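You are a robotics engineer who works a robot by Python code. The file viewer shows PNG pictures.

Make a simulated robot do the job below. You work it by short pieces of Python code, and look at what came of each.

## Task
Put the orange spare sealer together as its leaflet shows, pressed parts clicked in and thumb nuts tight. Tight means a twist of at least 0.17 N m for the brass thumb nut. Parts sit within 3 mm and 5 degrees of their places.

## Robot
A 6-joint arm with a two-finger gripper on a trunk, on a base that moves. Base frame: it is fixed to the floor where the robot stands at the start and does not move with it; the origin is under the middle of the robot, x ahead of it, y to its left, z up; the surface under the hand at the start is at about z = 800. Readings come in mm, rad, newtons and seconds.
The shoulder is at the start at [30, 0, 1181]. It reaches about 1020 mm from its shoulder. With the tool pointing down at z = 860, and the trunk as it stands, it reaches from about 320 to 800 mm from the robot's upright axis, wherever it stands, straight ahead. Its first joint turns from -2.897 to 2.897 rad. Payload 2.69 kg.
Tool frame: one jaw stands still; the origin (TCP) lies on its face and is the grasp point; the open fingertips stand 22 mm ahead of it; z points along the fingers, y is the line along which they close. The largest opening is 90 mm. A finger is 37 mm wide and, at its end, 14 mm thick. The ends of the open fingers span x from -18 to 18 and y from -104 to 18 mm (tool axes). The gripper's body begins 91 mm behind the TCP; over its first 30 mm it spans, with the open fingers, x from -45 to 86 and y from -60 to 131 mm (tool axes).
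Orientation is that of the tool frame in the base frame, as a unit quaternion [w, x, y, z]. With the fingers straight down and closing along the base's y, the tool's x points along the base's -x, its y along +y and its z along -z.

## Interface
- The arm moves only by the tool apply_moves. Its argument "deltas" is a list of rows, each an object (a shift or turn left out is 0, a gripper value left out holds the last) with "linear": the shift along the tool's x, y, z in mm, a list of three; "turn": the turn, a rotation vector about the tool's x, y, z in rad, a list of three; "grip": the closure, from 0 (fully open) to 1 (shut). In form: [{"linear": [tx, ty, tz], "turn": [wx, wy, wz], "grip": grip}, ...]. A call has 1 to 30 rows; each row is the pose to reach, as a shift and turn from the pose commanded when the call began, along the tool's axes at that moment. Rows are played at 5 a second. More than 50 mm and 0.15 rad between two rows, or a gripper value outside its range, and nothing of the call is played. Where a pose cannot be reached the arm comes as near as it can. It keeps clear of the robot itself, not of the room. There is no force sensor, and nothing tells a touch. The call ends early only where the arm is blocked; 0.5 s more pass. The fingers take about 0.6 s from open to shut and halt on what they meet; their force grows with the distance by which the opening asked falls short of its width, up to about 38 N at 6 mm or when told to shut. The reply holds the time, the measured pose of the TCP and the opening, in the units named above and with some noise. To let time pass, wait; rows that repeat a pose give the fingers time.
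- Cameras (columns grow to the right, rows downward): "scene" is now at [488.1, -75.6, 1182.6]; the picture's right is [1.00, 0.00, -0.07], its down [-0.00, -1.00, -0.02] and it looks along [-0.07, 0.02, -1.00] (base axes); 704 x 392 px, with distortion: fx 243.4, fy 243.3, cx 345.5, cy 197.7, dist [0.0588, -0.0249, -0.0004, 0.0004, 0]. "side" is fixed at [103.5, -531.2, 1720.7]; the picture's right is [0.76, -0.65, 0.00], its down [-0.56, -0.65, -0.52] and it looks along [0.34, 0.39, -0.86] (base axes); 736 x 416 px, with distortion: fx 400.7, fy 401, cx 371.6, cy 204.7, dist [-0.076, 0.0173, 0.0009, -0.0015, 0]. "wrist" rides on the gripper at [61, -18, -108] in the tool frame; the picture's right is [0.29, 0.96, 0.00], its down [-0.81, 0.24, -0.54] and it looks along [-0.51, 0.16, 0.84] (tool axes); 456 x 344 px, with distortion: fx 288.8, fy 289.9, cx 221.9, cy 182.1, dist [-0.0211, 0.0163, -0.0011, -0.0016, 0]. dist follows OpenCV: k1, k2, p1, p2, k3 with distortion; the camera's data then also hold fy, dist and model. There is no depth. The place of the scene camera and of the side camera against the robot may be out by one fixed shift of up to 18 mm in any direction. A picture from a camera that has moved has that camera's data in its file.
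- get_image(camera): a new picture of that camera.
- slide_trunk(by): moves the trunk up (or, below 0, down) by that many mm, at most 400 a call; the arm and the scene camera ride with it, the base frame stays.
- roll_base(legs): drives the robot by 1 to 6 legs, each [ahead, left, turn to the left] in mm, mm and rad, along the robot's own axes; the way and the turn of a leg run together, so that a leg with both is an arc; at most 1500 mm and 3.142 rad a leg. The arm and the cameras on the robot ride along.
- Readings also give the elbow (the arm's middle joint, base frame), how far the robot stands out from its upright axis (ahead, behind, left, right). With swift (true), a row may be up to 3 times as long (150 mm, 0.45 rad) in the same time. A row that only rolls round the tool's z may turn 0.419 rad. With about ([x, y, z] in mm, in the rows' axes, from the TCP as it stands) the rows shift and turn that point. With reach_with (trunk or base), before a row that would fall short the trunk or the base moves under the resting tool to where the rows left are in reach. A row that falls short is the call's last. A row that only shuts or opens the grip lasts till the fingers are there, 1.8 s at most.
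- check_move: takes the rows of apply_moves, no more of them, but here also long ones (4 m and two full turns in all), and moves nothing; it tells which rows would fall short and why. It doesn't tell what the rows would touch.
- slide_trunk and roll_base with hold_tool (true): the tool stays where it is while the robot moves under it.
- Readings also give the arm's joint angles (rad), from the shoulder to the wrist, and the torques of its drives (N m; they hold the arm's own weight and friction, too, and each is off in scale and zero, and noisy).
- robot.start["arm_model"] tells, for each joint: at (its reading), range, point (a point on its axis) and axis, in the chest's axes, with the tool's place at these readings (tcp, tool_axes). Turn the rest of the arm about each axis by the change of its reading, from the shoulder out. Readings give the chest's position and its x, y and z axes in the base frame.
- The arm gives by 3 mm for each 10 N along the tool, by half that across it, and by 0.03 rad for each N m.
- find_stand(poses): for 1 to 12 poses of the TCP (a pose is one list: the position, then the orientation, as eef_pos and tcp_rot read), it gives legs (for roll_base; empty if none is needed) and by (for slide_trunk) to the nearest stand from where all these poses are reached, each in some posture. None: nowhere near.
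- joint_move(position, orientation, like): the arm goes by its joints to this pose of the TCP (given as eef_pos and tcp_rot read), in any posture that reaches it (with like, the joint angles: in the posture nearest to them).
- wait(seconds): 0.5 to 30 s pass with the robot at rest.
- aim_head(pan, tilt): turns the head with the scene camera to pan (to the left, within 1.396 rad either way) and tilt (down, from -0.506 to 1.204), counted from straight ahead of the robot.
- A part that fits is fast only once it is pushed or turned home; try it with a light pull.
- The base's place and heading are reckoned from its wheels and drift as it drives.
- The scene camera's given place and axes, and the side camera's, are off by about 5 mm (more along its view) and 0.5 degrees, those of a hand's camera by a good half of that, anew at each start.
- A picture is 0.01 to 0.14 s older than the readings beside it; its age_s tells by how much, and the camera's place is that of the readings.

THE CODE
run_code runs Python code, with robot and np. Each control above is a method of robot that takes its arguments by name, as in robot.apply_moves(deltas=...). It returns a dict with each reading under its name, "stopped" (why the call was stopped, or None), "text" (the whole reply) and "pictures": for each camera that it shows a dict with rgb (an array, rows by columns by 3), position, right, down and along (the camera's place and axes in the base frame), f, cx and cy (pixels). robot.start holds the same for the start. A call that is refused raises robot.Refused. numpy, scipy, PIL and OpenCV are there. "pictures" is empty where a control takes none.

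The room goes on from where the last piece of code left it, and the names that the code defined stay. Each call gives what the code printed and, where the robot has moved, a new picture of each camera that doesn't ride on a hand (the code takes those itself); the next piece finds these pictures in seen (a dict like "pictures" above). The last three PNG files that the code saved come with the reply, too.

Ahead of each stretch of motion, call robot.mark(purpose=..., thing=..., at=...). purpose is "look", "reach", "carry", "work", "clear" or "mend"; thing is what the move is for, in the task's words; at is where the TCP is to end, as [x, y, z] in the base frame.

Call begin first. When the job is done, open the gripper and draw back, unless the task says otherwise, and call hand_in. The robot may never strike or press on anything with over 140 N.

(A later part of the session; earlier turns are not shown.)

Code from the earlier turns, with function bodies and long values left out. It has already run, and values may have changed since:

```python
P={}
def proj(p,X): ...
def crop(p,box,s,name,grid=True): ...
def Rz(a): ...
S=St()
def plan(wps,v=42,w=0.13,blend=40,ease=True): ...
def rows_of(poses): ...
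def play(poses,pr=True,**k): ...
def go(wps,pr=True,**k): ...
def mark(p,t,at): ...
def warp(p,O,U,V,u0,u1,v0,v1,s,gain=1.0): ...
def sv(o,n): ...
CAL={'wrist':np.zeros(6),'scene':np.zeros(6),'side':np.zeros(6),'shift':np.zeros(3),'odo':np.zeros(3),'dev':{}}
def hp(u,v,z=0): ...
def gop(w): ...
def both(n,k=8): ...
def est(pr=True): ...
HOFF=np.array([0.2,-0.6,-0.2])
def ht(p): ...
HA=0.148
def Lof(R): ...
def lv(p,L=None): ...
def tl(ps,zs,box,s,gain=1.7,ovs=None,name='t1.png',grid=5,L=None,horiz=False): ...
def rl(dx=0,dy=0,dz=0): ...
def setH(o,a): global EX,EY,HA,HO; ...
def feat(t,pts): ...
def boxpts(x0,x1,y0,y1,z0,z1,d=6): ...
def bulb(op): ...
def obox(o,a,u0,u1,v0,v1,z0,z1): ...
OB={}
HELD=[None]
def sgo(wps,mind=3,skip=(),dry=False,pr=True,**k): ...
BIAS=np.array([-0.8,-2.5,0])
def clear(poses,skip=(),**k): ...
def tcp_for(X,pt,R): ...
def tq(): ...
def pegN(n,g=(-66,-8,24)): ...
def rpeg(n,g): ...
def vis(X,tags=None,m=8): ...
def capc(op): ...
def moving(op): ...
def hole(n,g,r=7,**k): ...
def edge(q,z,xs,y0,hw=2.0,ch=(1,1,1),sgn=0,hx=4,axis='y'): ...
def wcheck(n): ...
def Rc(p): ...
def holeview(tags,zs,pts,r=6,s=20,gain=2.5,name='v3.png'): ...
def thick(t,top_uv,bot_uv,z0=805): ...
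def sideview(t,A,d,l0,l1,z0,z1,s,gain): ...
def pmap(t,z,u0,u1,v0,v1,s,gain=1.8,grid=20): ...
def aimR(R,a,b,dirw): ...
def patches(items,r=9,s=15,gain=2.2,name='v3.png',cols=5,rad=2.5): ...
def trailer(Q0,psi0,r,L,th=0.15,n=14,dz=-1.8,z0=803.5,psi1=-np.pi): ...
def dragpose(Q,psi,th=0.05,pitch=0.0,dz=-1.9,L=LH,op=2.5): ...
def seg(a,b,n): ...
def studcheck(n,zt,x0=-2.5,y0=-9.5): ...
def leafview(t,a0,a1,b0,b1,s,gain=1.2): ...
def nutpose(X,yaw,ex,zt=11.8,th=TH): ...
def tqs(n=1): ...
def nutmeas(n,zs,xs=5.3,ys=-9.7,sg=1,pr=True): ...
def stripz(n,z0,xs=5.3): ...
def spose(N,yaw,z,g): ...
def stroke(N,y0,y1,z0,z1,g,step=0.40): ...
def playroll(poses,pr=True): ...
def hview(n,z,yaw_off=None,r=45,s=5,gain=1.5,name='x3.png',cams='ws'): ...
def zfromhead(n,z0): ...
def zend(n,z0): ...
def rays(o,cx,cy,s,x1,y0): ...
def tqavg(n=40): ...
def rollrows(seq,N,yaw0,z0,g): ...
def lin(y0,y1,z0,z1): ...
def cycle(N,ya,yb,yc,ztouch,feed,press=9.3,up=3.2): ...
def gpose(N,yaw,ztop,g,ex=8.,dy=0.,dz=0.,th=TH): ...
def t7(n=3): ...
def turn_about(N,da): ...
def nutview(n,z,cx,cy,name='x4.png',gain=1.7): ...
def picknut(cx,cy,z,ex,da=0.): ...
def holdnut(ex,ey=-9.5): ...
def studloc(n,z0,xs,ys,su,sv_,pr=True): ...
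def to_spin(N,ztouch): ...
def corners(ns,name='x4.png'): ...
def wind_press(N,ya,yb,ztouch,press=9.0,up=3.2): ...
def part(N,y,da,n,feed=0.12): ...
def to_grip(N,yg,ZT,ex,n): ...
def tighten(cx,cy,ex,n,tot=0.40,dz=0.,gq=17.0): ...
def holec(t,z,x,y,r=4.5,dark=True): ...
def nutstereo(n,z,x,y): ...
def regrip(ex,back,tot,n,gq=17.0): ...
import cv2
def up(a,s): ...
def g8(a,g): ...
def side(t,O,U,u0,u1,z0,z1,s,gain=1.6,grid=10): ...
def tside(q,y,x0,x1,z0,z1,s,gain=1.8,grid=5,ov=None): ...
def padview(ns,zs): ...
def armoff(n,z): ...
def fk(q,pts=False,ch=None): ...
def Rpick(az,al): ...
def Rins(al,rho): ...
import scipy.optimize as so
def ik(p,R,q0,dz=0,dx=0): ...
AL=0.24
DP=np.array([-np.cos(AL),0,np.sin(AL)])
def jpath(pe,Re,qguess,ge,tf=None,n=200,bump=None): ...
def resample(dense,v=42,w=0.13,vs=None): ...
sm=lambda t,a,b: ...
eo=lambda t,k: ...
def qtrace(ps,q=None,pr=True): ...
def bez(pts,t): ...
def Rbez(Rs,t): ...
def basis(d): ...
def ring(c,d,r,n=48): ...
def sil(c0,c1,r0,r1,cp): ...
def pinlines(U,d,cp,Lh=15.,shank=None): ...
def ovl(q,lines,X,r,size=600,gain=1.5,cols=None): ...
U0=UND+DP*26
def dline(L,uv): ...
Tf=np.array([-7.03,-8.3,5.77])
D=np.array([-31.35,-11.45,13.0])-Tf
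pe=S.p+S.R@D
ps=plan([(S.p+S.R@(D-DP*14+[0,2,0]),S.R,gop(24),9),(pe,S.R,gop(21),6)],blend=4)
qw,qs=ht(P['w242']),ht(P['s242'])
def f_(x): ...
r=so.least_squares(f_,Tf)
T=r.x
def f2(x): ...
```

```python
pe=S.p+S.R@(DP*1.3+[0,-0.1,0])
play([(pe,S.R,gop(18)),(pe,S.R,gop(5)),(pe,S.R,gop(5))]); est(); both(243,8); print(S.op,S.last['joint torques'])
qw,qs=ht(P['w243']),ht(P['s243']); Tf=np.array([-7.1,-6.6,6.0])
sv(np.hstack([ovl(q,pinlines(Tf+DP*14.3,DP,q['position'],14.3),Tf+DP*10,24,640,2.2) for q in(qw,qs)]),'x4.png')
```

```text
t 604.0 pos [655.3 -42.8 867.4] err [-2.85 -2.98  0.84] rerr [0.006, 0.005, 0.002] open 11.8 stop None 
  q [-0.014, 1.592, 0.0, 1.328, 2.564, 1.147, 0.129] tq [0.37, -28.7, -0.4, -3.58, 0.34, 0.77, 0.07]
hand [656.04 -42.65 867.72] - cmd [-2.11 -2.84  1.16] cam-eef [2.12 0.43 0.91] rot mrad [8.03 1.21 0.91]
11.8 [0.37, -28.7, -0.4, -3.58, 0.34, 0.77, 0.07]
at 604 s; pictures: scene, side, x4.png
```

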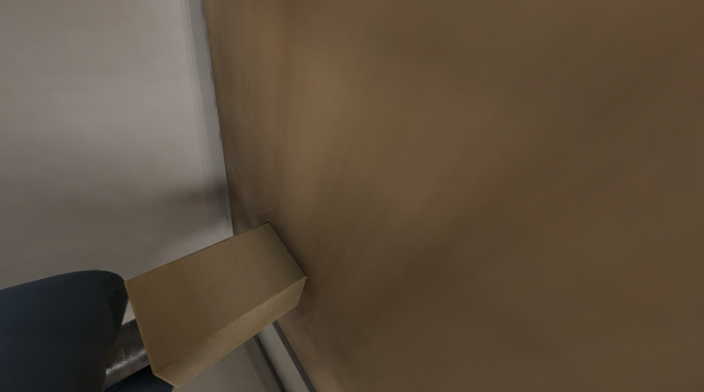

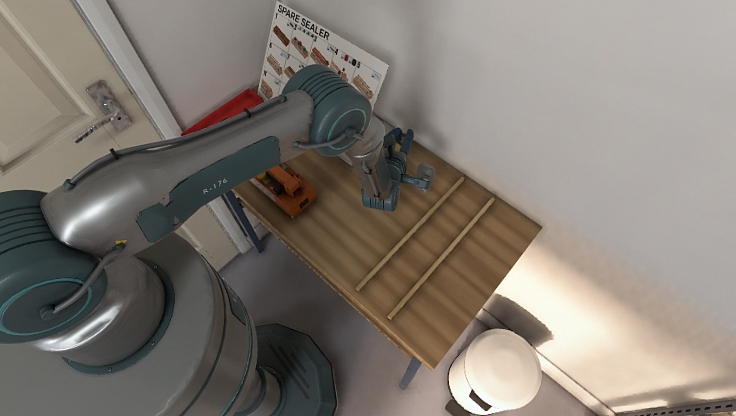

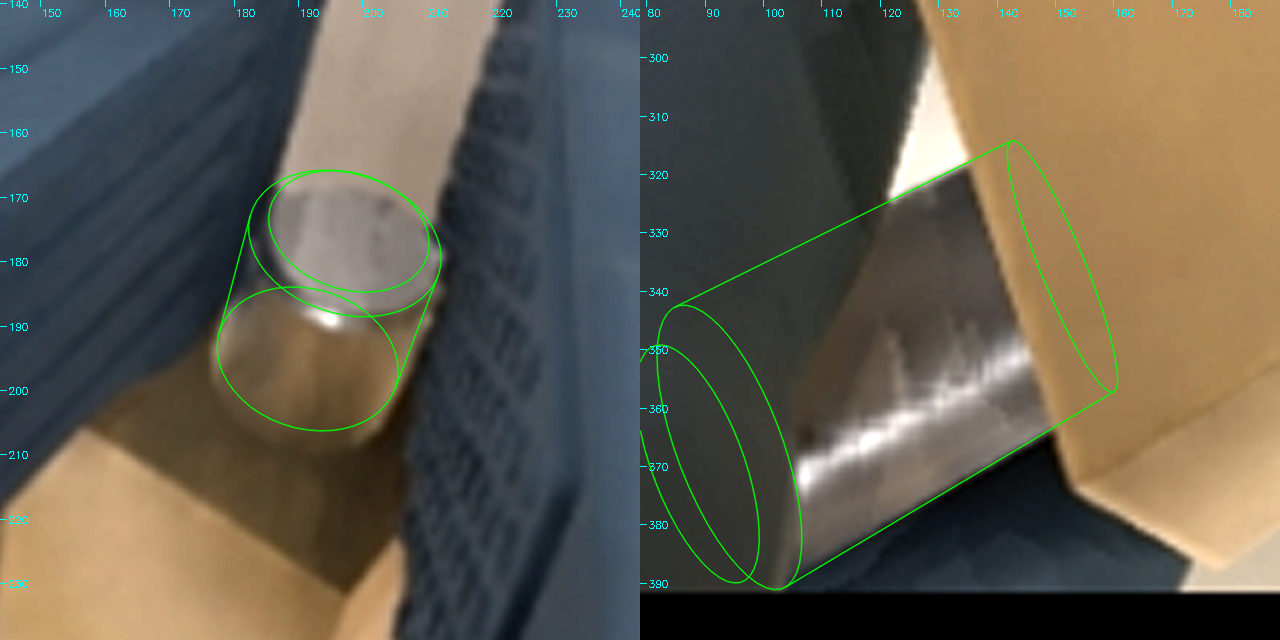

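```python
mark('carry','hinge pin',S.p+[0,0,58])
go([(S.p+[0,0,20],S.R,None,8),(S.p+[0,0,58],S.R,None,14)],blend=3); est(); both(244,10); print(S.op,S.last['joint torques'])
qw,qs=ht(P['w244']),ht(P['s244']); Tf=np.array([-7.6,-6.6,6.0])
sv(np.hstack([ovl(q,pinlines(Tf+DP*14.3,DP,q['position'],14.3,(36,42,1)),Tf+DP*35,36,700,1.8) for q in(qw,qs)]),'x4.png')
```

```text
t 605.9 pos [657.  -40.4 923.2] err [-1.15 -0.58 -1.36] rerr [0.006, 0.005, -0.001] open 11.8 stop None 
  q [-0.014, 1.449, 0.0, 1.478, 2.567, 1.152, 0.124] tq [-1.4, -31.09, 0.07, -4.18, 0.2, 1.79, -0.01]
hand [657.11 -40.87 923.69] - cmd [-1.04 -1.05 -0.87] cam-eef [ 0.32 -1.34  1.39] rot mrad [7.94 2.74 0.28]
11.8 [-1.4, -31.09, 0.07, -4.18, 0.2, 1.79, -0.01]
at 606 s; pictures: scene, side, x4.png
```

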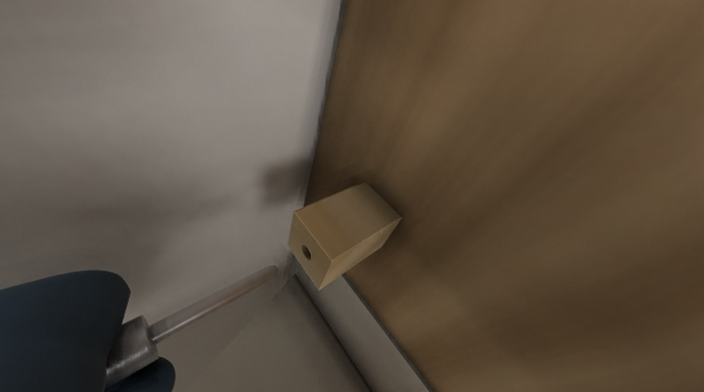

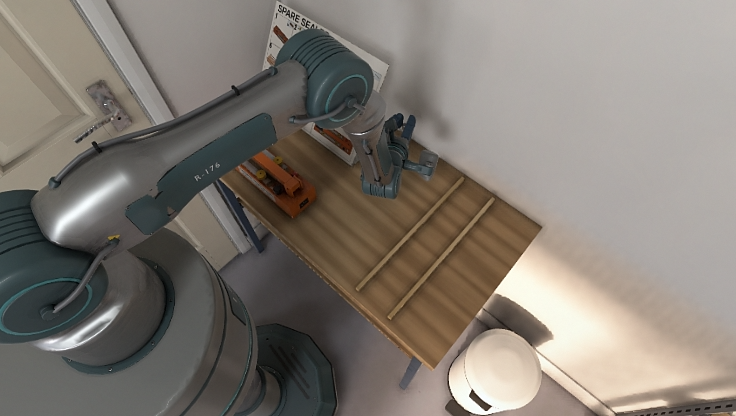

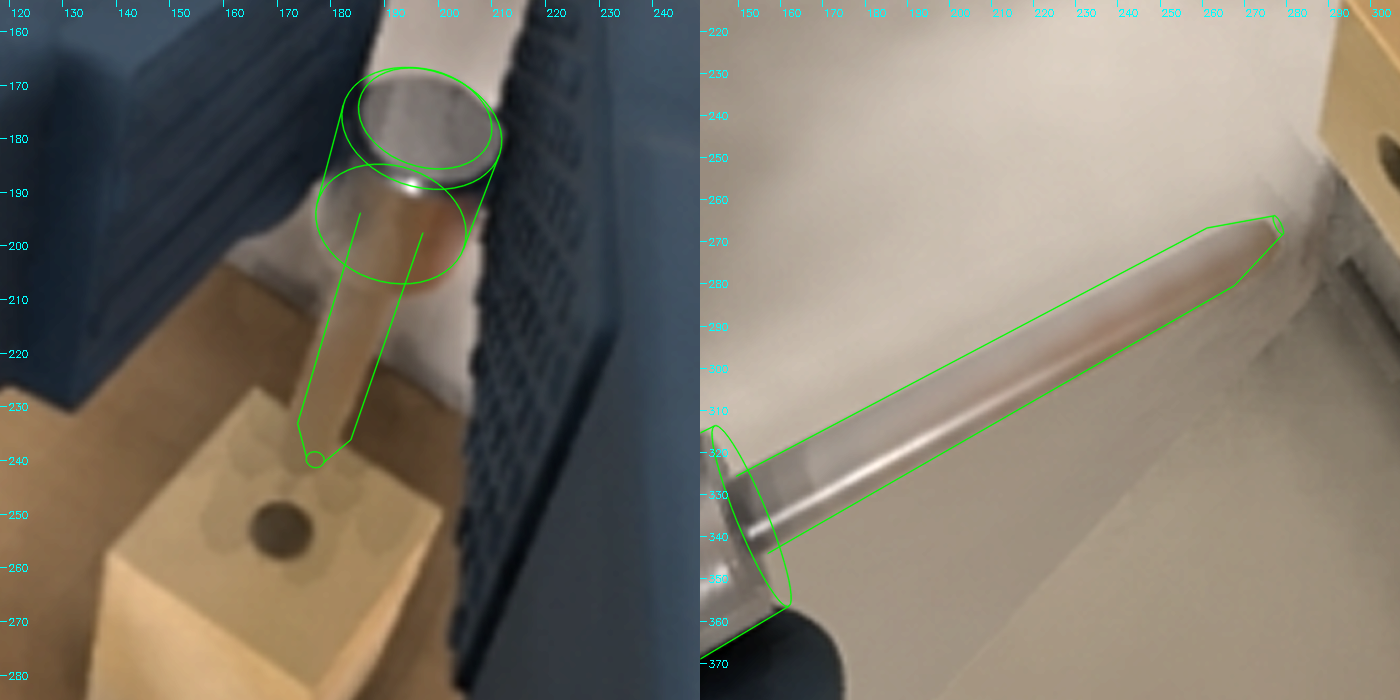

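```python
UP=np.array([-21.5,-6.7,9.4]); TIP=UP+DP*41+[0,-0.4,0]
HELD[0]=np.vstack([ring(UP-DP*s,DP,7,12) for s in (0,7,14)]+[ring(UP+DP*s,DP,3,8) for s in range(3,42,4)])
OB.pop('pin',None)
RHO=0.48; RI=Rins(AL,RHO)
HZ=892.6
pi0=tcp_for(hp(-18-10,-156,HZ),TIP,RI); pi1=tcp_for(hp(-18,-156,HZ),UP,RI); print(pi0,pi1)
print(ik(pi0,RI,[-0.2,1.1,0,2.4,2.5,0.85,-2.45]),ik(pi1,RI,[-0.2,1.1,0,2.4,2.5,0.85,-2.45]))
HU=np.array([np.cos(HA),np.sin(HA),0]); HV=np.array([-np.sin(HA),np.cos(HA),0])
dn=jpath(pi0,RI,[-0.2,1.1,0,2.4,2.5,0.85,-2.45],S.g)
pts=[S.p,S.p+[-120,-60,70],pi0+[10,-30,150],pi0+[-35,-5,45],pi0]
dn2=[(bez(pts,t),dn[int(round(200*min(1,t/0.9)))][1],S.g) for t in np.linspace(0,1,201)]
ps=resample(dn2,w=0.135,vs=np.interp(np.arange(201),[0,150,200],[42,42,16])); clear(ps,lim=60,top_=10); print(len(ps)); qt=qtrace(ps)
print(robot.check_move(deltas=rows_of(ps[:30]))['text'])
sp,sR=S.p,S.R; S.p,S.R=pi0,RI; clear([(pi1,RI,S.g)],skip=[('held','brkN'),('held','brkF'),('held','arm')],top_=8); S.p,S.R=sp,sR
```

```text
[235.58   7.77 899.44] [286.17  14.26 899.26]
[-0.24  1.14  0.    2.43  2.54  0.84 -2.47] [-0.22  1.1   0.    2.31  2.43  0.71 -2.35]
q [-0.02  1.45  0.    1.47  2.57  1.15  0.12] [-0.24  1.14  0.    2.43  2.54  0.84 -2.47]
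clearance: ['held/brkN 12.0 @22/22', 'held/arm 17.0 @22/22', 'held/block 20.4 @1/22', 'held/knob 22.2 @22/22', 'held/housing 25.9 @22/22', 'fixed/knob 31.3 @22/22', 'fixed/wall 33.3 @1/22', 'fixed/housing 33.7 @22/22', 'moving/housing 38.3 @22/22', 'moving/knob 43.1 @22/22']
22
[646. -45. 931.] [ 0.82  0.51 -0.26] [-0.01  1.41  1.54  2.55  1.15  0.05]
[620. -53. 943.] [ 0.8   0.52 -0.3 ] [ 0.01  1.34  1.66  2.53  1.15 -0.09]
[591. -58. 955.] [ 0.78  0.52 -0.35] [ 0.03  1.28  1.78  2.5   1.15 -0.24]
[559. -60. 966.] [ 0.75  0.53 -0.39] [ 0.04  1.22  1.89  2.49  1.15 -0.4 ]
[525. -60. 975.] [ 0.73  0.53 -0.43] [ 0.04  1.16  2.    2.48  1.15 -0.55]
[492. -59. 982.] [ 0.7   0.54 -0.47] [ 0.04  1.12  2.11  2.47  1.15 -0.7 ]
[458. -56. 988.] [ 0.67  0.54 -0.51] [ 0.04  1.08  2.2   2.47  1.15 -0.86]
[426. -52. 992.] [ 0.64  0.54 -0.54] [ 0.03  1.05  2.28  2.48  1.15 -1.01]
[395. -47. 994.] [ 0.61  0.54 -0.58] [ 0.02  1.03  2.36  2.49  1.14 -1.16]
[366. -42. 995.] [ 0.58  0.54 -0.61] [ 0.    1.01  2.42  2.5   1.14 -1.31]
[339. -36. 993.] [ 0.54  0.54 -0.64] [-0.02  1.    2.48  2.52  1.14 -1.45]
[315. -30. 990.] [ 0.51  0.54 -0.67] [-0.04  1.    2.52  2.53  1.13 -1.59]
[293. -25. 985.] [ 0.47  0.53 -0.7 ] [-0.07  1.01  2.55  2.55  1.12 -1.72]
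[275. -19. 978.] [ 0.43  0.53 -0.73] [-0.1   1.02  2.57  2.57  1.11 -1.85]
[259. -14. 971.] [ 0.39  0.52 -0.76] [-0.13  1.03  2.58  2.58  1.08 -1.96]
[247.  -9. 962.] [ 0.35  0.52 -0.78] [-0.16  1.04  2.58  2.59  1.06 -2.08]
[237.  -5. 953.] [ 0.31  0.51 -0.8 ] [-0.19  1.05  2.57  2.59  1.02 -2.18]
[231.  -1. 943.] [ 0.27  0.5  -0.82] [-0.21  1.07  2.55  2.59  0.97 -2.28]
[227.   2. 932.] [ 0.23  0.49 -0.84] [-0.23  1.07  2.52  2.57  0.92 -2.38]
[227.   4. 922.] [ 0.18  0.48 -0.86] [-0.24  1.08  2.49  2.55  0.85 -2.46]
[233.   7. 904.] [ 0.18  0.48 -0.86] [-0.24  1.13  2.44  2.54  0.84 -2.48]
[236.   8. 899.] [ 0.18  0.48 -0.86] [-0.24  1.14  2.43  2.54  0.84 -2.47]
max step [0.03 0.07 0.   0.12 0.03 0.06 0.15] min [-0.24  1.    0.    1.47  2.47  0.84 -2.48] max [0.04 1.45 0.   2.58 2.59 1.15 0.12]
would fall short: row 15, 16 (row 15: joint 3 at its end (1 is at the shoulder); short by 19.0 mm and 0.14 rad; another posture of the arm reaches the last pose; with reach_with the robot looks for a place from which the rows are in reach)
clearance: ['fixed/brkN 0.4 @1/1', 'moving/brkN 2.2 @1/1', 'fixed/knob 4.1 @1/1', 'fixed/arm 5.4 @1/1', 'moving/arm 7.2 @1/1', 'fixed/housing 14.6 @1/1', 'moving/housing 17.0 @1/1', 'held/knob 18.1 @1/1']
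at 606 s; pictures: scene, side
```

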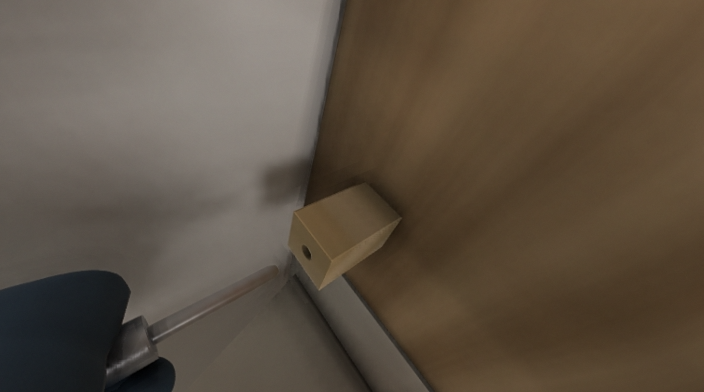

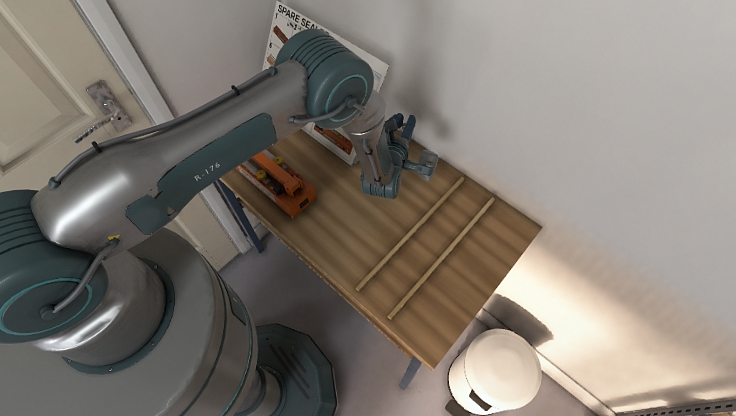

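```python
pts=[S.p,S.p+[-130,-50,25],pi0+[60,-110,30],pi0+[-12,-35,14],pi0]
dn2=[(bez(pts,t),dn[int(round(200*min(1,t/0.82)))][1],S.g) for t in np.linspace(0,1,201)]
ps=resample(dn2,w=0.135,vs=np.interp(np.arange(201),[0,150,200],[42,42,16])); clear(ps,lim=60,top_=10); print(len(ps)); qt=qtrace(ps)
print(robot.check_move(deltas=rows_of(ps[:30]))['text'])
```

```text
clearance: ['held/brkN 11.6 @22/23', 'held/arm 16.7 @22/23', 'held/block 18.1 @1/23', 'held/knob 22.2 @23/23', 'held/housing 25.9 @23/23', 'fixed/brkN 28.8 @16/23', 'fixed/knob 31.3 @23/23', 'fixed/arm 32.2 @16/23', 'fixed/wall 32.9 @1/23', 'fixed/housing 33.7 @23/23']
23
[647. -44. 927.] [ 0.82  0.51 -0.26] [-0.01  1.42  1.52  2.56  1.15  0.05]
[624. -51. 930.] [ 0.8   0.52 -0.3 ] [ 0.01  1.38  1.62  2.53  1.15 -0.09]
[599. -58. 932.] [ 0.78  0.52 -0.34] [ 0.03  1.34  1.71  2.5   1.14 -0.23]
[572. -64. 934.] [ 0.76  0.53 -0.38] [ 0.04  1.3   1.79  2.48  1.14 -0.37]
[545. -68. 935.] [ 0.73  0.53 -0.42] [ 0.06  1.27  1.88  2.46  1.14 -0.52]
[519. -72. 935.] [ 0.71  0.54 -0.46] [ 0.07  1.24  1.95  2.44  1.13 -0.66]
[493. -74. 935.] [ 0.68  0.54 -0.5 ] [ 0.08  1.22  2.02  2.42  1.12 -0.81]
[467. -76. 935.] [ 0.65  0.54 -0.53] [ 0.09  1.2   2.08  2.41  1.11 -0.95]
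[440. -76. 934.] [ 0.62  0.54 -0.57] [ 0.1   1.18  2.14  2.4   1.1  -1.1 ]
[415. -76. 933.] [ 0.59  0.54 -0.6 ] [ 0.1   1.17  2.2   2.4   1.09 -1.25]
[392. -74. 931.] [ 0.55  0.54 -0.63] [ 0.1   1.16  2.25  2.4   1.07 -1.39]
[370. -72. 930.] [ 0.52  0.54 -0.66] [ 0.1   1.15  2.29  2.4   1.05 -1.53]
[349. -69. 928.] [ 0.48  0.54 -0.69] [ 0.09  1.15  2.33  2.41  1.04 -1.67]
[329. -64. 926.] [ 0.45  0.53 -0.72] [ 0.07  1.14  2.36  2.42  1.02 -1.8 ]
[312. -60. 924.] [ 0.41  0.53 -0.74] [ 0.05  1.14  2.39  2.43  0.99 -1.92]
[296. -54. 921.] [ 0.37  0.52 -0.77] [ 0.03  1.13  2.41  2.44  0.97 -2.04]
[281. -48. 919.] [ 0.33  0.51 -0.79] [ 0.    1.13  2.43  2.45  0.94 -2.15]
[269. -42. 917.] [ 0.29  0.51 -0.81] [-0.03  1.12  2.44  2.46  0.91 -2.26]
[259. -35. 914.] [ 0.25  0.5  -0.83] [-0.06  1.12  2.44  2.46  0.87 -2.35]
[250. -28. 912.] [ 0.21  0.49 -0.85] [-0.1   1.11  2.44  2.46  0.83 -2.44]
[241. -18. 909.] [ 0.18  0.48 -0.86] [-0.14  1.11  2.44  2.47  0.8  -2.51]
[235.   3. 901.] [ 0.18  0.48 -0.86] [-0.23  1.13  2.43  2.53  0.84 -2.48]
[236.   8. 899.] [ 0.18  0.48 -0.86] [-0.24  1.14  2.43  2.54  0.84 -2.47]
max step [0.08 0.04 0.   0.09 0.06 0.04 0.15] min [-0.24  1.11  0.    1.47  2.4   0.8  -2.51] max [0.1  1.45 0.   2.44 2.57 1.15 0.12]
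every row is in reach
at 606 s; pictures: scene, side
```

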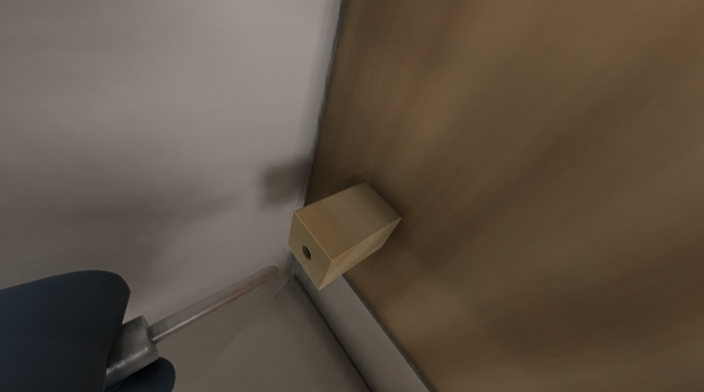

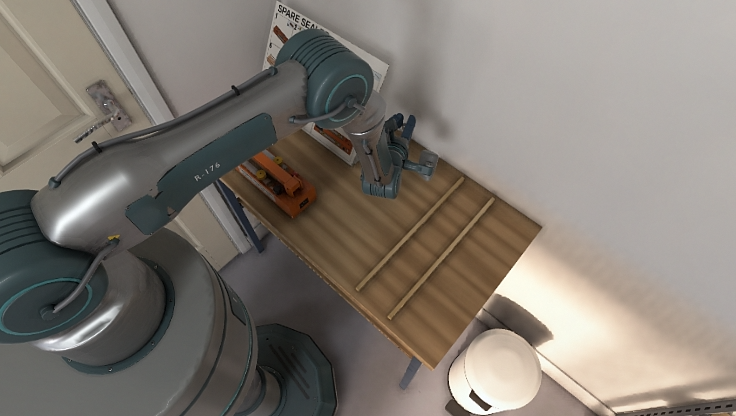

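```python
mark('carry','hinge pin',pi0)
play(ps); est(); both(245,10); print(S.op,S.last['joint torques'])
sv(g8(up(P['w245']['rgb'],2),1.3),'l2.png')
def toT(X,m=None):
    return (np.array(X)-(S.p+BIAS))@S.R
HOLE=toT(hp(-18,-156,HZ)); print(HOLE)
qw,qs=ht(P['w245']),ht(P['s245'])
def brk(H,R=None,u0=0):
    R=S.R if R is None else R
    u,v,z=HU@R,HV@R,np.array([0,0,1.])@R
    c=lambda a,b,e: H+u*a+v*b+z*e
    return [ring(H,u,3.5),np.array([c(0,-12,11),c(0,12,11),c(0,12,-29),c(0,-12,-29),c(0,-12,11)]),np.array([c(0,-12,11),c(4,-12,11),c(4,12,11),c(0,12,11)]),np.array([c(32,-12,11),c(36,-12,11),c(36,12,11),c(32,12,11),c(32,-12,11)])]
sv(np.hstack([ovl(q,pinlines(UP,DP,q['position'],14.3,(37.5,41,1.4))+brk(HOLE),TIP,42,750,1.8) for q in(qw,qs)]),'x4.png')
```

```text
t 611.9 pos [234.    6.5 898.5] err [-1.58 -1.27 -0.94] rerr [0.003, 0.004, 0.001] open 11.8 stop None 
  q [-0.237, 1.143, 0.0, 2.424, 2.536, 0.841, -2.475] tq [-1.11, -21.81, 0.49, 2.95, -0.25, 0.76, 0.0]
hand [233.79   6.47 898.92] - cmd [-1.8  -1.3  -0.53] cam-eef [-0.61 -0.08  1.19] rot mrad [3.9  4.17 0.08]
11.8 [-1.11, -21.81, 0.49, 2.95, -0.25, 0.76, 0.0]
[-71.04  -7.1   21.52]
at 612 s; pictures: scene, side, l2.png, x4.png
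```

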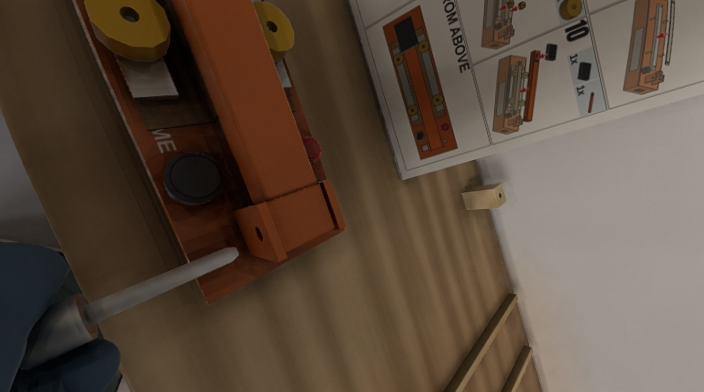

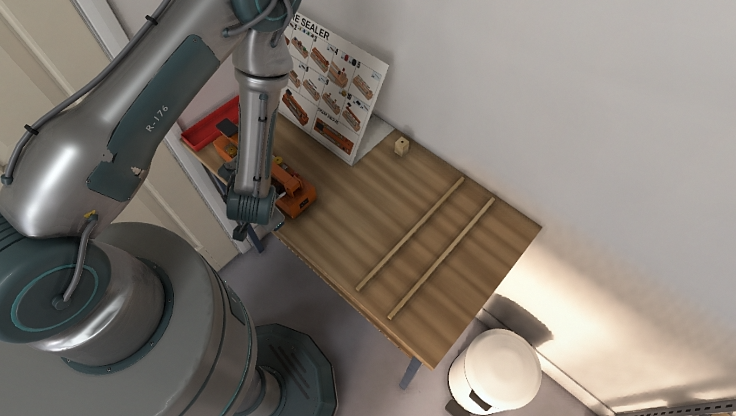

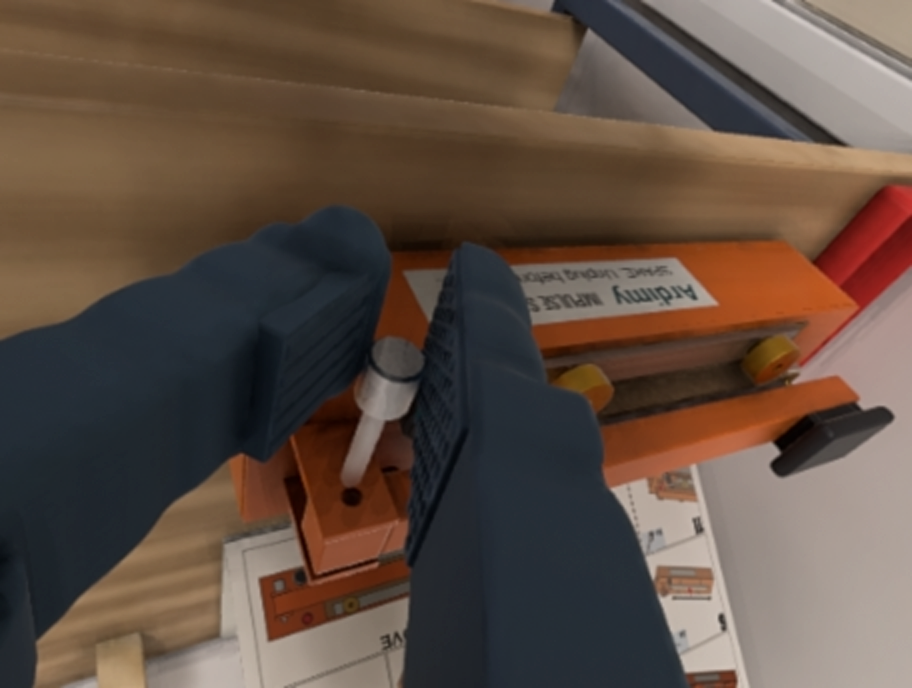

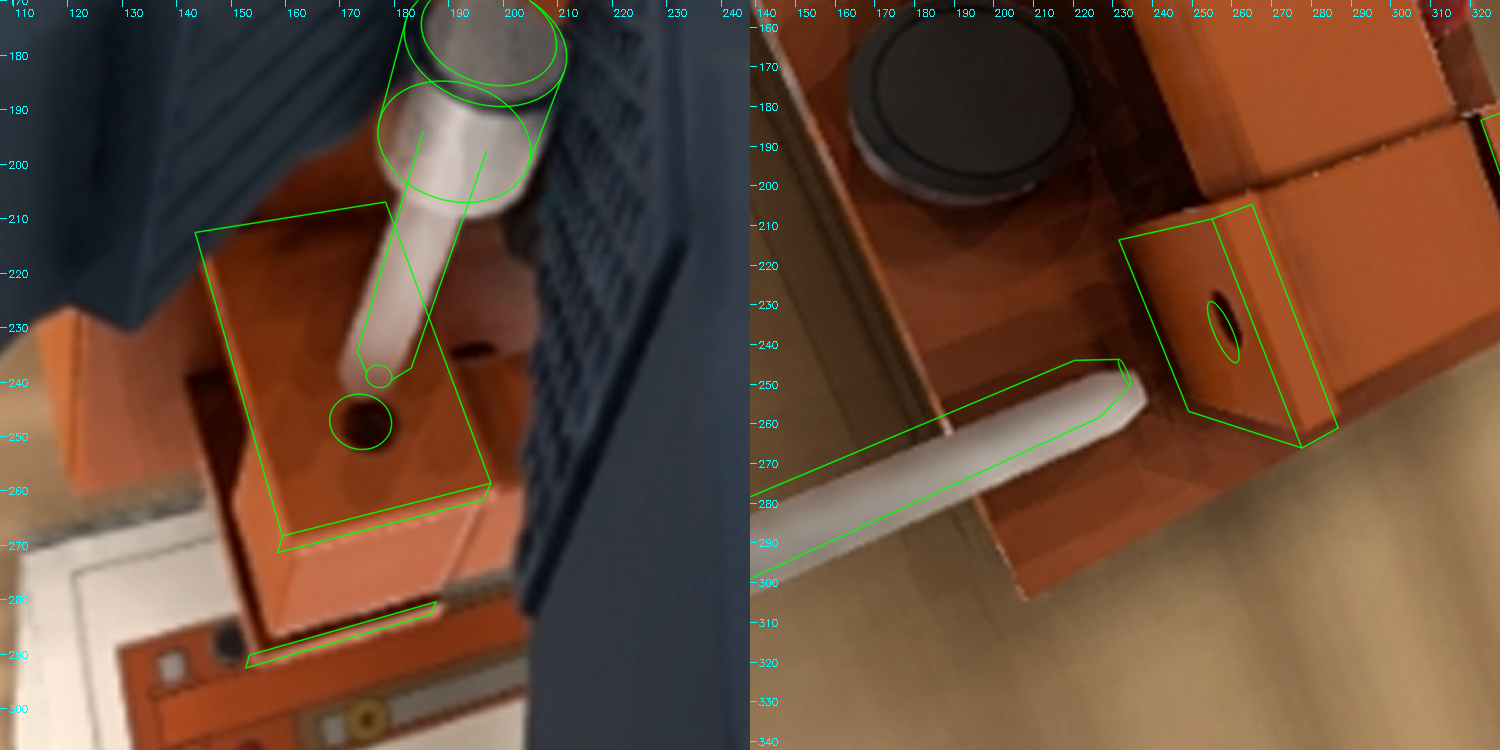

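```python
for t in ('s238','s240','s241','s243','s244','s245'):
    print(t,P[t]['rd']['head pan, tilt'],ht(P[t])['position'],ht(P[t])['along'],P[t]['rd']['joint angles'])
print(HOFF,CAL)
r=robot.get_image(camera='side'); crop(g8(r['pictures']['side']['rgb'],1.5),(200,160,340,260),8,'l2.png');
```

```text
s238 [-0.497, 0.497] [-60.44  66.67 -69.19] [-0.41 -0.47  0.78] [-0.843, 0.784, 0.0, 1.705, 0.007, 0.648, 2.279]
s240 [-0.497, 0.497] [-60.44  66.67 -69.21] [-0.41 -0.47  0.78] [-0.838, 0.777, 0.0, 1.695, 0.009, 0.668, 2.274]
s241 [-0.497, 0.497] [-51.48  66.11 -61.48] [-0.41 -0.47  0.78] [-0.005, 1.522, 0.0, 1.405, 2.559, 1.148, 0.124]
s243 [-0.497, 0.497] [-51.49  66.11 -61.47] [-0.41 -0.47  0.78] [-0.014, 1.592, 0.0, 1.328, 2.564, 1.147, 0.129]
s244 [-0.497, 0.497] [-51.48  66.1  -61.47] [-0.41 -0.47  0.78] [-0.014, 1.449, 0.0, 1.478, 2.567, 1.152, 0.124]
s245 [-0.497, 0.497] [-64.86  55.57 -68.96] [-0.41 -0.48  0.78] [-0.237, 1.143, 0.0, 2.424, 2.536, 0.841, -2.475]
[ 0.2 -0.6 -0.2] {'wrist': array([ 3.12, -0.12,  1.11, -0.07, -4.32,  0.48]), 'scene': array([ 3.38, -0.22,  1.38,  3.38, -8.67, 12.26]), 'side': array([10.56, -3.02,  4.77, -1.64, -3.39, -1.8 ]), 'shift': array([ 8.8 , -3.64,  2.94]), 'odo': array([-0.32, -0.42,  1.01]), 'dev': {'d0': array([ 0.03, -0.01, -0.01,  0.  ,  0.03,  0.03]), 's0': array([-0.06, -0.2 , -0.06, -0.54, -0.24, -0.34]), 's1': array([ 0.03, -0.31,  0.2 , -0.07,  0.1 , -0.17]), 's10': array([-0.2 , -0.25,  0.06, -0.15, -0.26,  0.44]), 's11': array([ 0.08, -0.05,  0.06,  0.42,  0.17, -0.06]), 's13': array([ 0.09,  0.06,  0.04,  0.36,  0.07, -0.15]), 's17': array([ 0.17,  0.42, -1.03, -0.03,  0.12, -0.08]), 's2': array([-0.12, -0.22,  0.26, -0.09, -0.12,  0.56]), 's3': array([-0.08,  0.06,  0.52,  0.59,  0.48, -0.18]), 's4': array([ 0.13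,  0.14,  0.15, -0.05,  0.33,  0.2 ]), 's5': array([ 0.06, -0.06, -0.12,  0.15,  0.01, -0.56]), 's6': array([-0.02, -0.12,  0.21, -0.06, -0.11, -0.07]), 's8': array([-0.01,  0.28, -0.13, -0.62, -0.28,  0.27]), 's9': array([-0.01,  0.24, -0.12, -0.28, -0.27,  0.51]), 'w0': array([ 0.25,  0.53, -1.04, -0.38, -0.42,  0.4 ]), 'w11': array([ 0.12, -0.13, -0.35, -0.04, -0.13,  0.66]), 'w13': array([-0.2 ,  0.49, -0.51,  0.16,  0.29,  0.22]), 'w17': array([-0.51, -0.09, -0.42, -0.06,  0.03,  0.01]), 'w3': array([-0.19, -0.04,  0.01, -0.37,  0.28, -0.36]), 'w5': array([-0.29,  0.47, -0.31, -0.43,  1.27, -0.32]), 'w6': array([ 0.73, -0.27,  0.91,  1.08, -0.76, -0.31]), 'w7': array([-0.06, -0.99,  0.85,  0.3 , -0.06, -0.3 ]), 'w8': array([-0.12, -0.95,  0.94,  0.24, -0.12, -0.46]), 'w9': array([-0.17,  0.79, -0.32, -0.24,  0.04,  0.11])}}
at 612 s; pictures: l2.png
```

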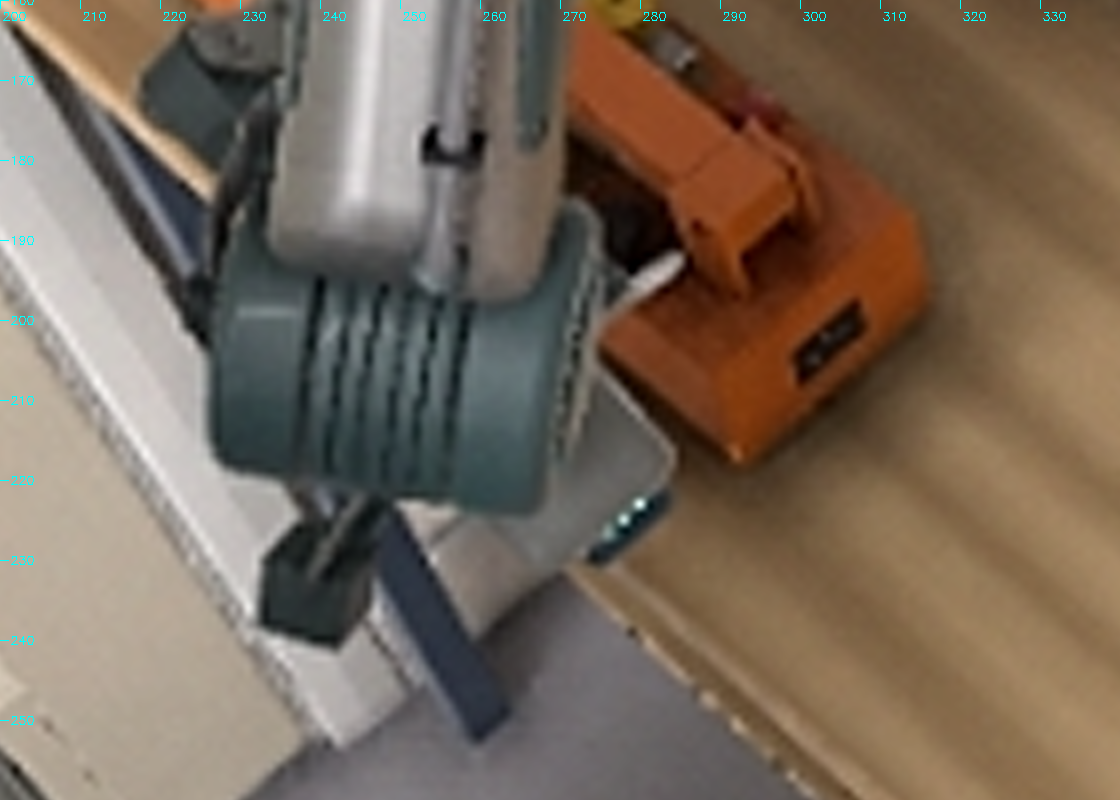

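```python
def strip(q,U,d,s0,s1,w,sc=14,gain=1.8):
    """view on the plane through the model axis that faces the camera; right = along the pin"""
    n=np.cross(d,q['position']-U); n/=np.linalg.norm(n)
    return np.ascontiguousarray(warp(q,U,d,n,s0,s1,-w,w,sc,gain)),n
def shank(q,U,d,ss,r=3.0,hw=2.6):
    o,n=strip(q,U,d,0,60,8,10,1.0); f=o.astype(float); g=f[...,2]; out=[]
    for s in ss:
        c=g[:,int(s*10)-10:int(s*10)+10].mean(1); dd=np.convolve(np.gradient(c),np.ones(3)/3,'same'); y=8-np.arange(len(c))/10; e=[]
        for sg in (1,-1):
            k=np.where(abs(y-sg*r)<hw)[0]; i=k[np.argmax(sg*dd[k])]; a,b=max(i-7,0),i+8; w=np.clip(sg*dd[a:b]-0.4*sg*dd[i],0,None); e.append(y[a:b]@w/w.sum())
        out.append(e)
    return np.array(out),n
def stripview(ts,U,d,s0=-5,s1=95,w=14,sc=14,name='x4.png',gain=2.2):
    ims=[]
    for t in ts:
        o,n=strip(ht(P[t]),U,d,s0,s1,w,sc,gain); H=o.shape[0]
        for s in range(int(np.ceil(s0/5))*5,s1,5): X=int((s-s0)*sc); cv2.line(o,(X,0),(X,8),(0,255,255),1); cv2.putText(o,str(s),(X+2,20),0,0.4,(0,255,255),1); cv2.line(o,(X-3,H//2),(X+3,H//2),(0,255,0),1)
        for y in range(-10,11,5): Y=int((w-y)*sc); cv2.line(o,(0,Y),(8,Y),(0,255,255),1); cv2.putText(o,str(y),(10,Y+4),0,0.4,(0,255,255),1)
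        cv2.putText(o,t,(40,H-8),0,0.5,(255,255,255),1); ims.append(o)
    sv(np.vstack(ims),name)
for t,ss in(('w245',[16,20,24,28,32,35]),('s245',[4,8,14,20,26,30,35])):
    e,n=shank(ht(P[t]),UP,DP,ss); c=e.mean(1); print(t,'n',n,'world',S.R@n,'centres',c,'widths',e[:,0]-e[:,1],'fit',np.polyfit(ss,c,1).round(4).tolist())
stripview(('w245','s245'),UP,DP)
```

```text
w245 n [ 0.02 -1.    0.09] world [ 0.11 -0.83 -0.54] centres [0.42 0.56 0.72 0.83 1.05 1.13] widths [6.35 6.29 6.32 6.24 6.37 6.4 ] fit [0.0379, -0.1937]
s245 n [-0.14 -0.81 -0.57] world [ 0.13 -0.98  0.14] centres [1.12 1.22 1.33 1.46 1.53 1.7  1.86] widths [6.01 5.98 5.97 5.95 6.09 5.98 6.  ] fit [0.0227, 1.0176]
at 612 s; pictures: x4.png
```

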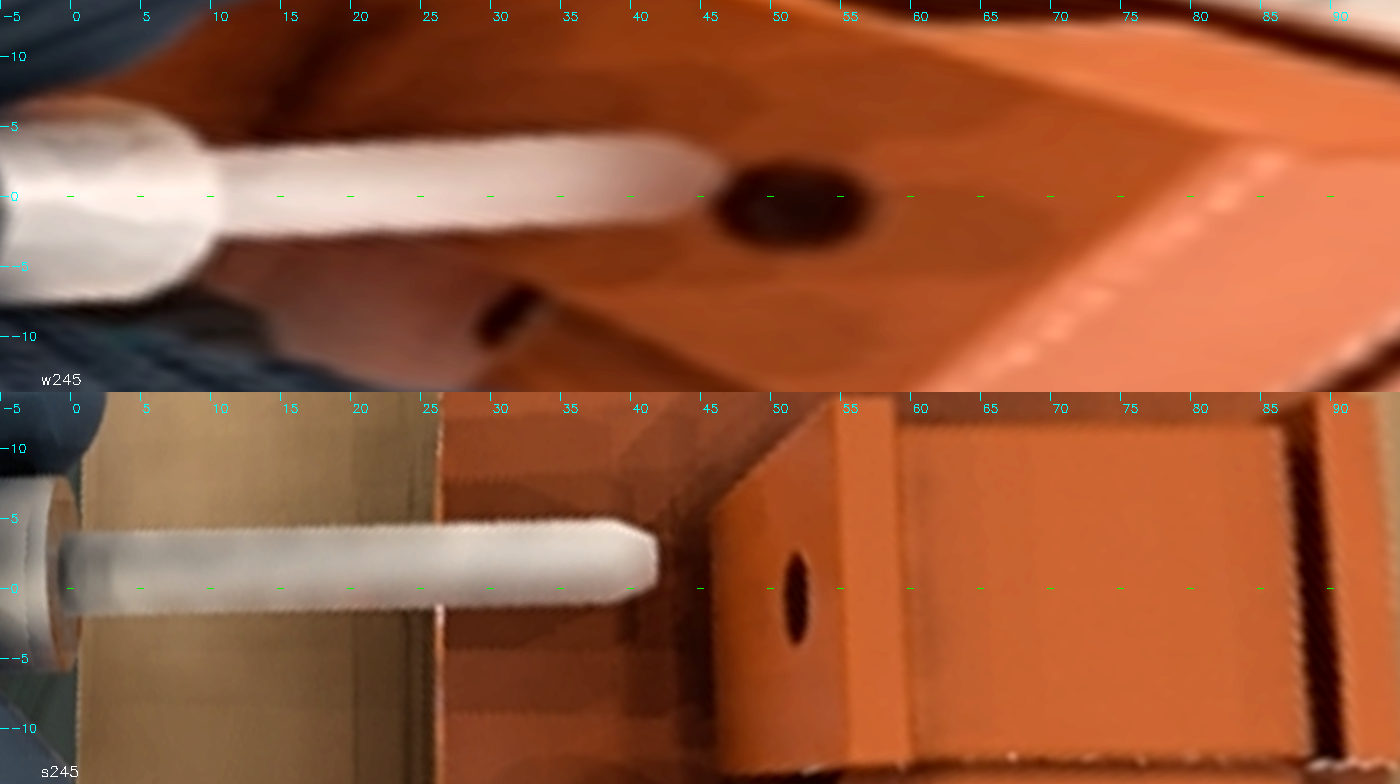

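```python
def hframe(t):
    """camera in a frame with housing axes (u,v,z), origin at the TCP"""
    p=P[t]; q=dict(ht(p)); M=Rz(HA).T@p['cmd'][1]
    for k in('position','right','down','along'): q[k]=M@q[k]
    q['tag']=t; return q,M
q,M=hframe('s245'); H=M@(UP+DP*51.7); print(H,q['position'])
def gridv(o,u0,u1,v0,v1,s,g=5):
    o=np.ascontiguousarray(o)
    for u in range(int(np.ceil(u0/g))*g,int(u1),g): X=int((u-u0)*s); cv2.line(o,(X,0),(X,8),(0,255,255),1); cv2.putText(o,str(u),(X+2,20),0,0.35,(0,255,255),1)
    for v in range(int(np.ceil(v0/g))*g,int(v1),g): Y=int((v1-v)*s); cv2.line(o,(0,Y),(8,Y),(0,255,255),1); cv2.putText(o,str(v),(10,Y+4),0,0.35,(0,255,255),1)
    return o
ex,ey,ez=np.eye(3)
o=gridv(warp(q,H+[18,0,10.5],ex,ey,-35,35,-25,100,8,2.2),-35,35,-25,100,8)
qw,_=hframe('w245')
o2=gridv(warp(qw,H+[5,0,0],-ey,ez,-300,20,-45,45,3.4,1.8),-300,20,-45,45,3.4,10)
sv(o,'x4.png'); sv(o2,'t2.png')
crop(g8(P['s245']['rgb'],2.2),(220,160,360,290),8,'l2.png');
```

```text
[74.82 -4.09 -6.66] [46.61 11.24 98.75]
at 612 s; pictures: x4.png, t2.png, l2.png
```

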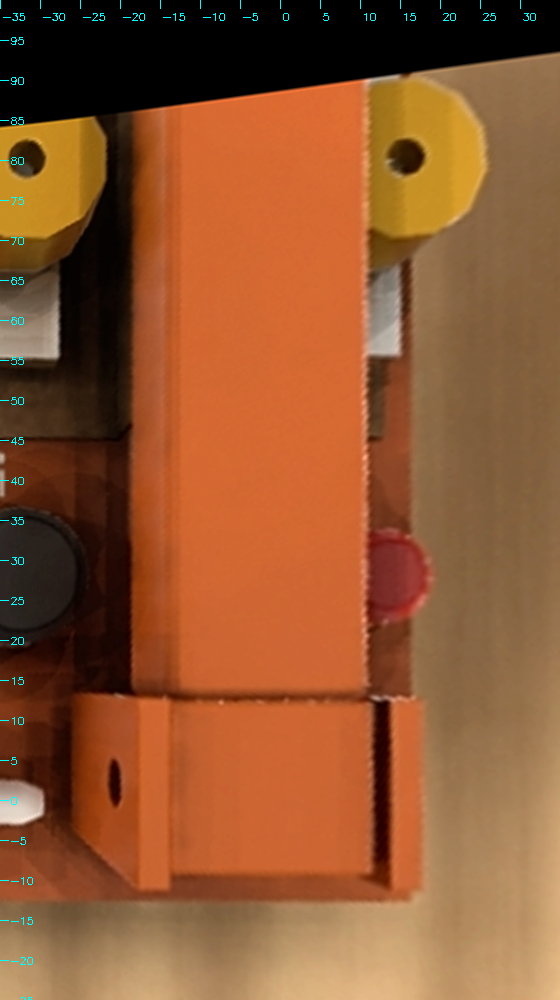

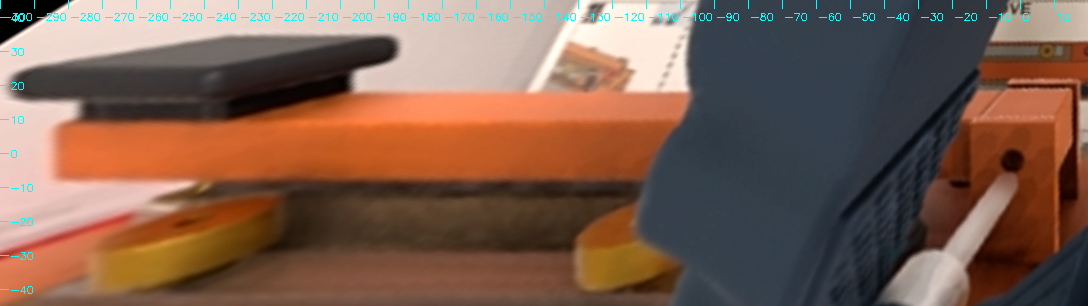

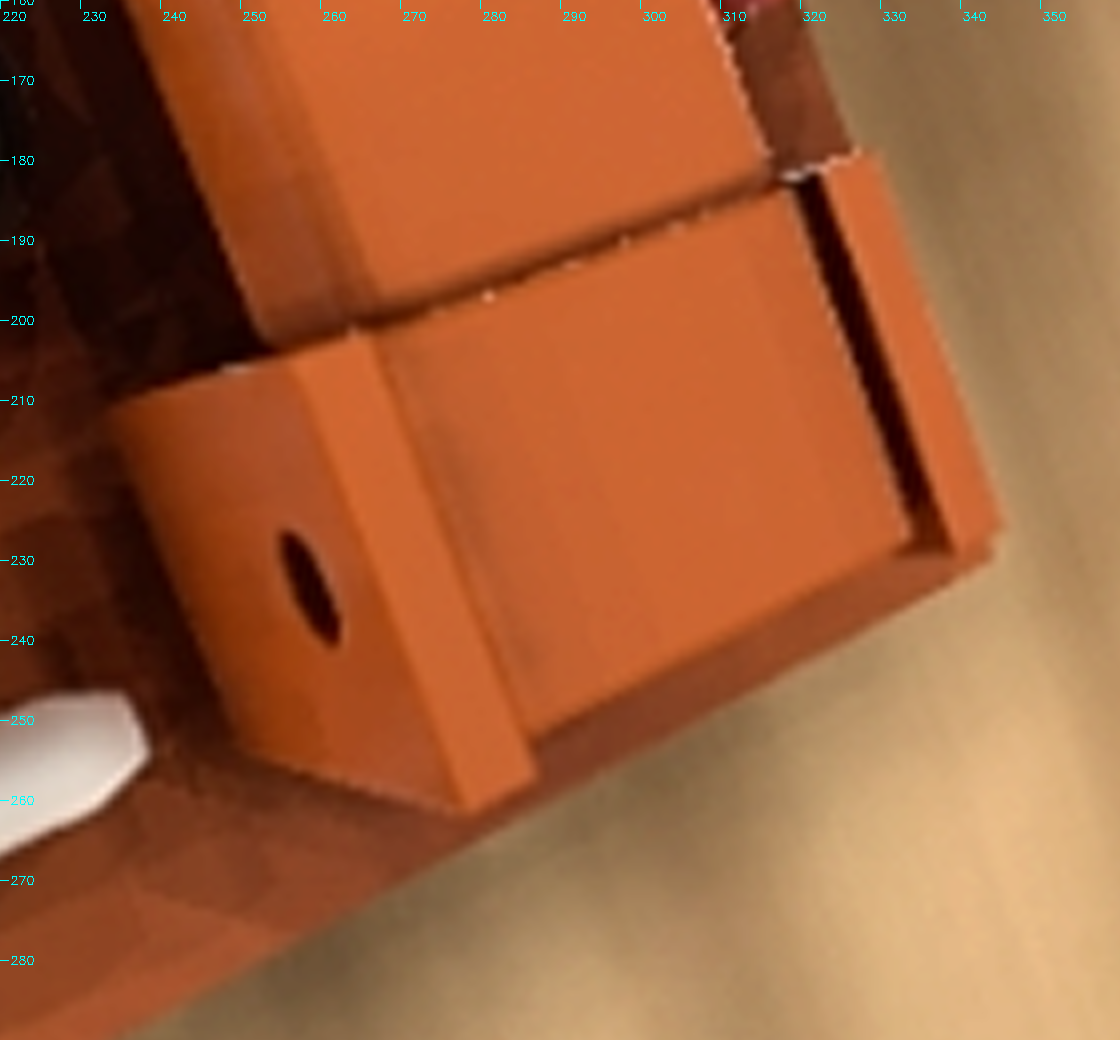

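```python
stripview(('w244','w245','s244'),UP,DP,s0=-20,s1=60,w=10,sc=16,gain=2.0)
```

```text
at 612 s; pictures: x4.png
```

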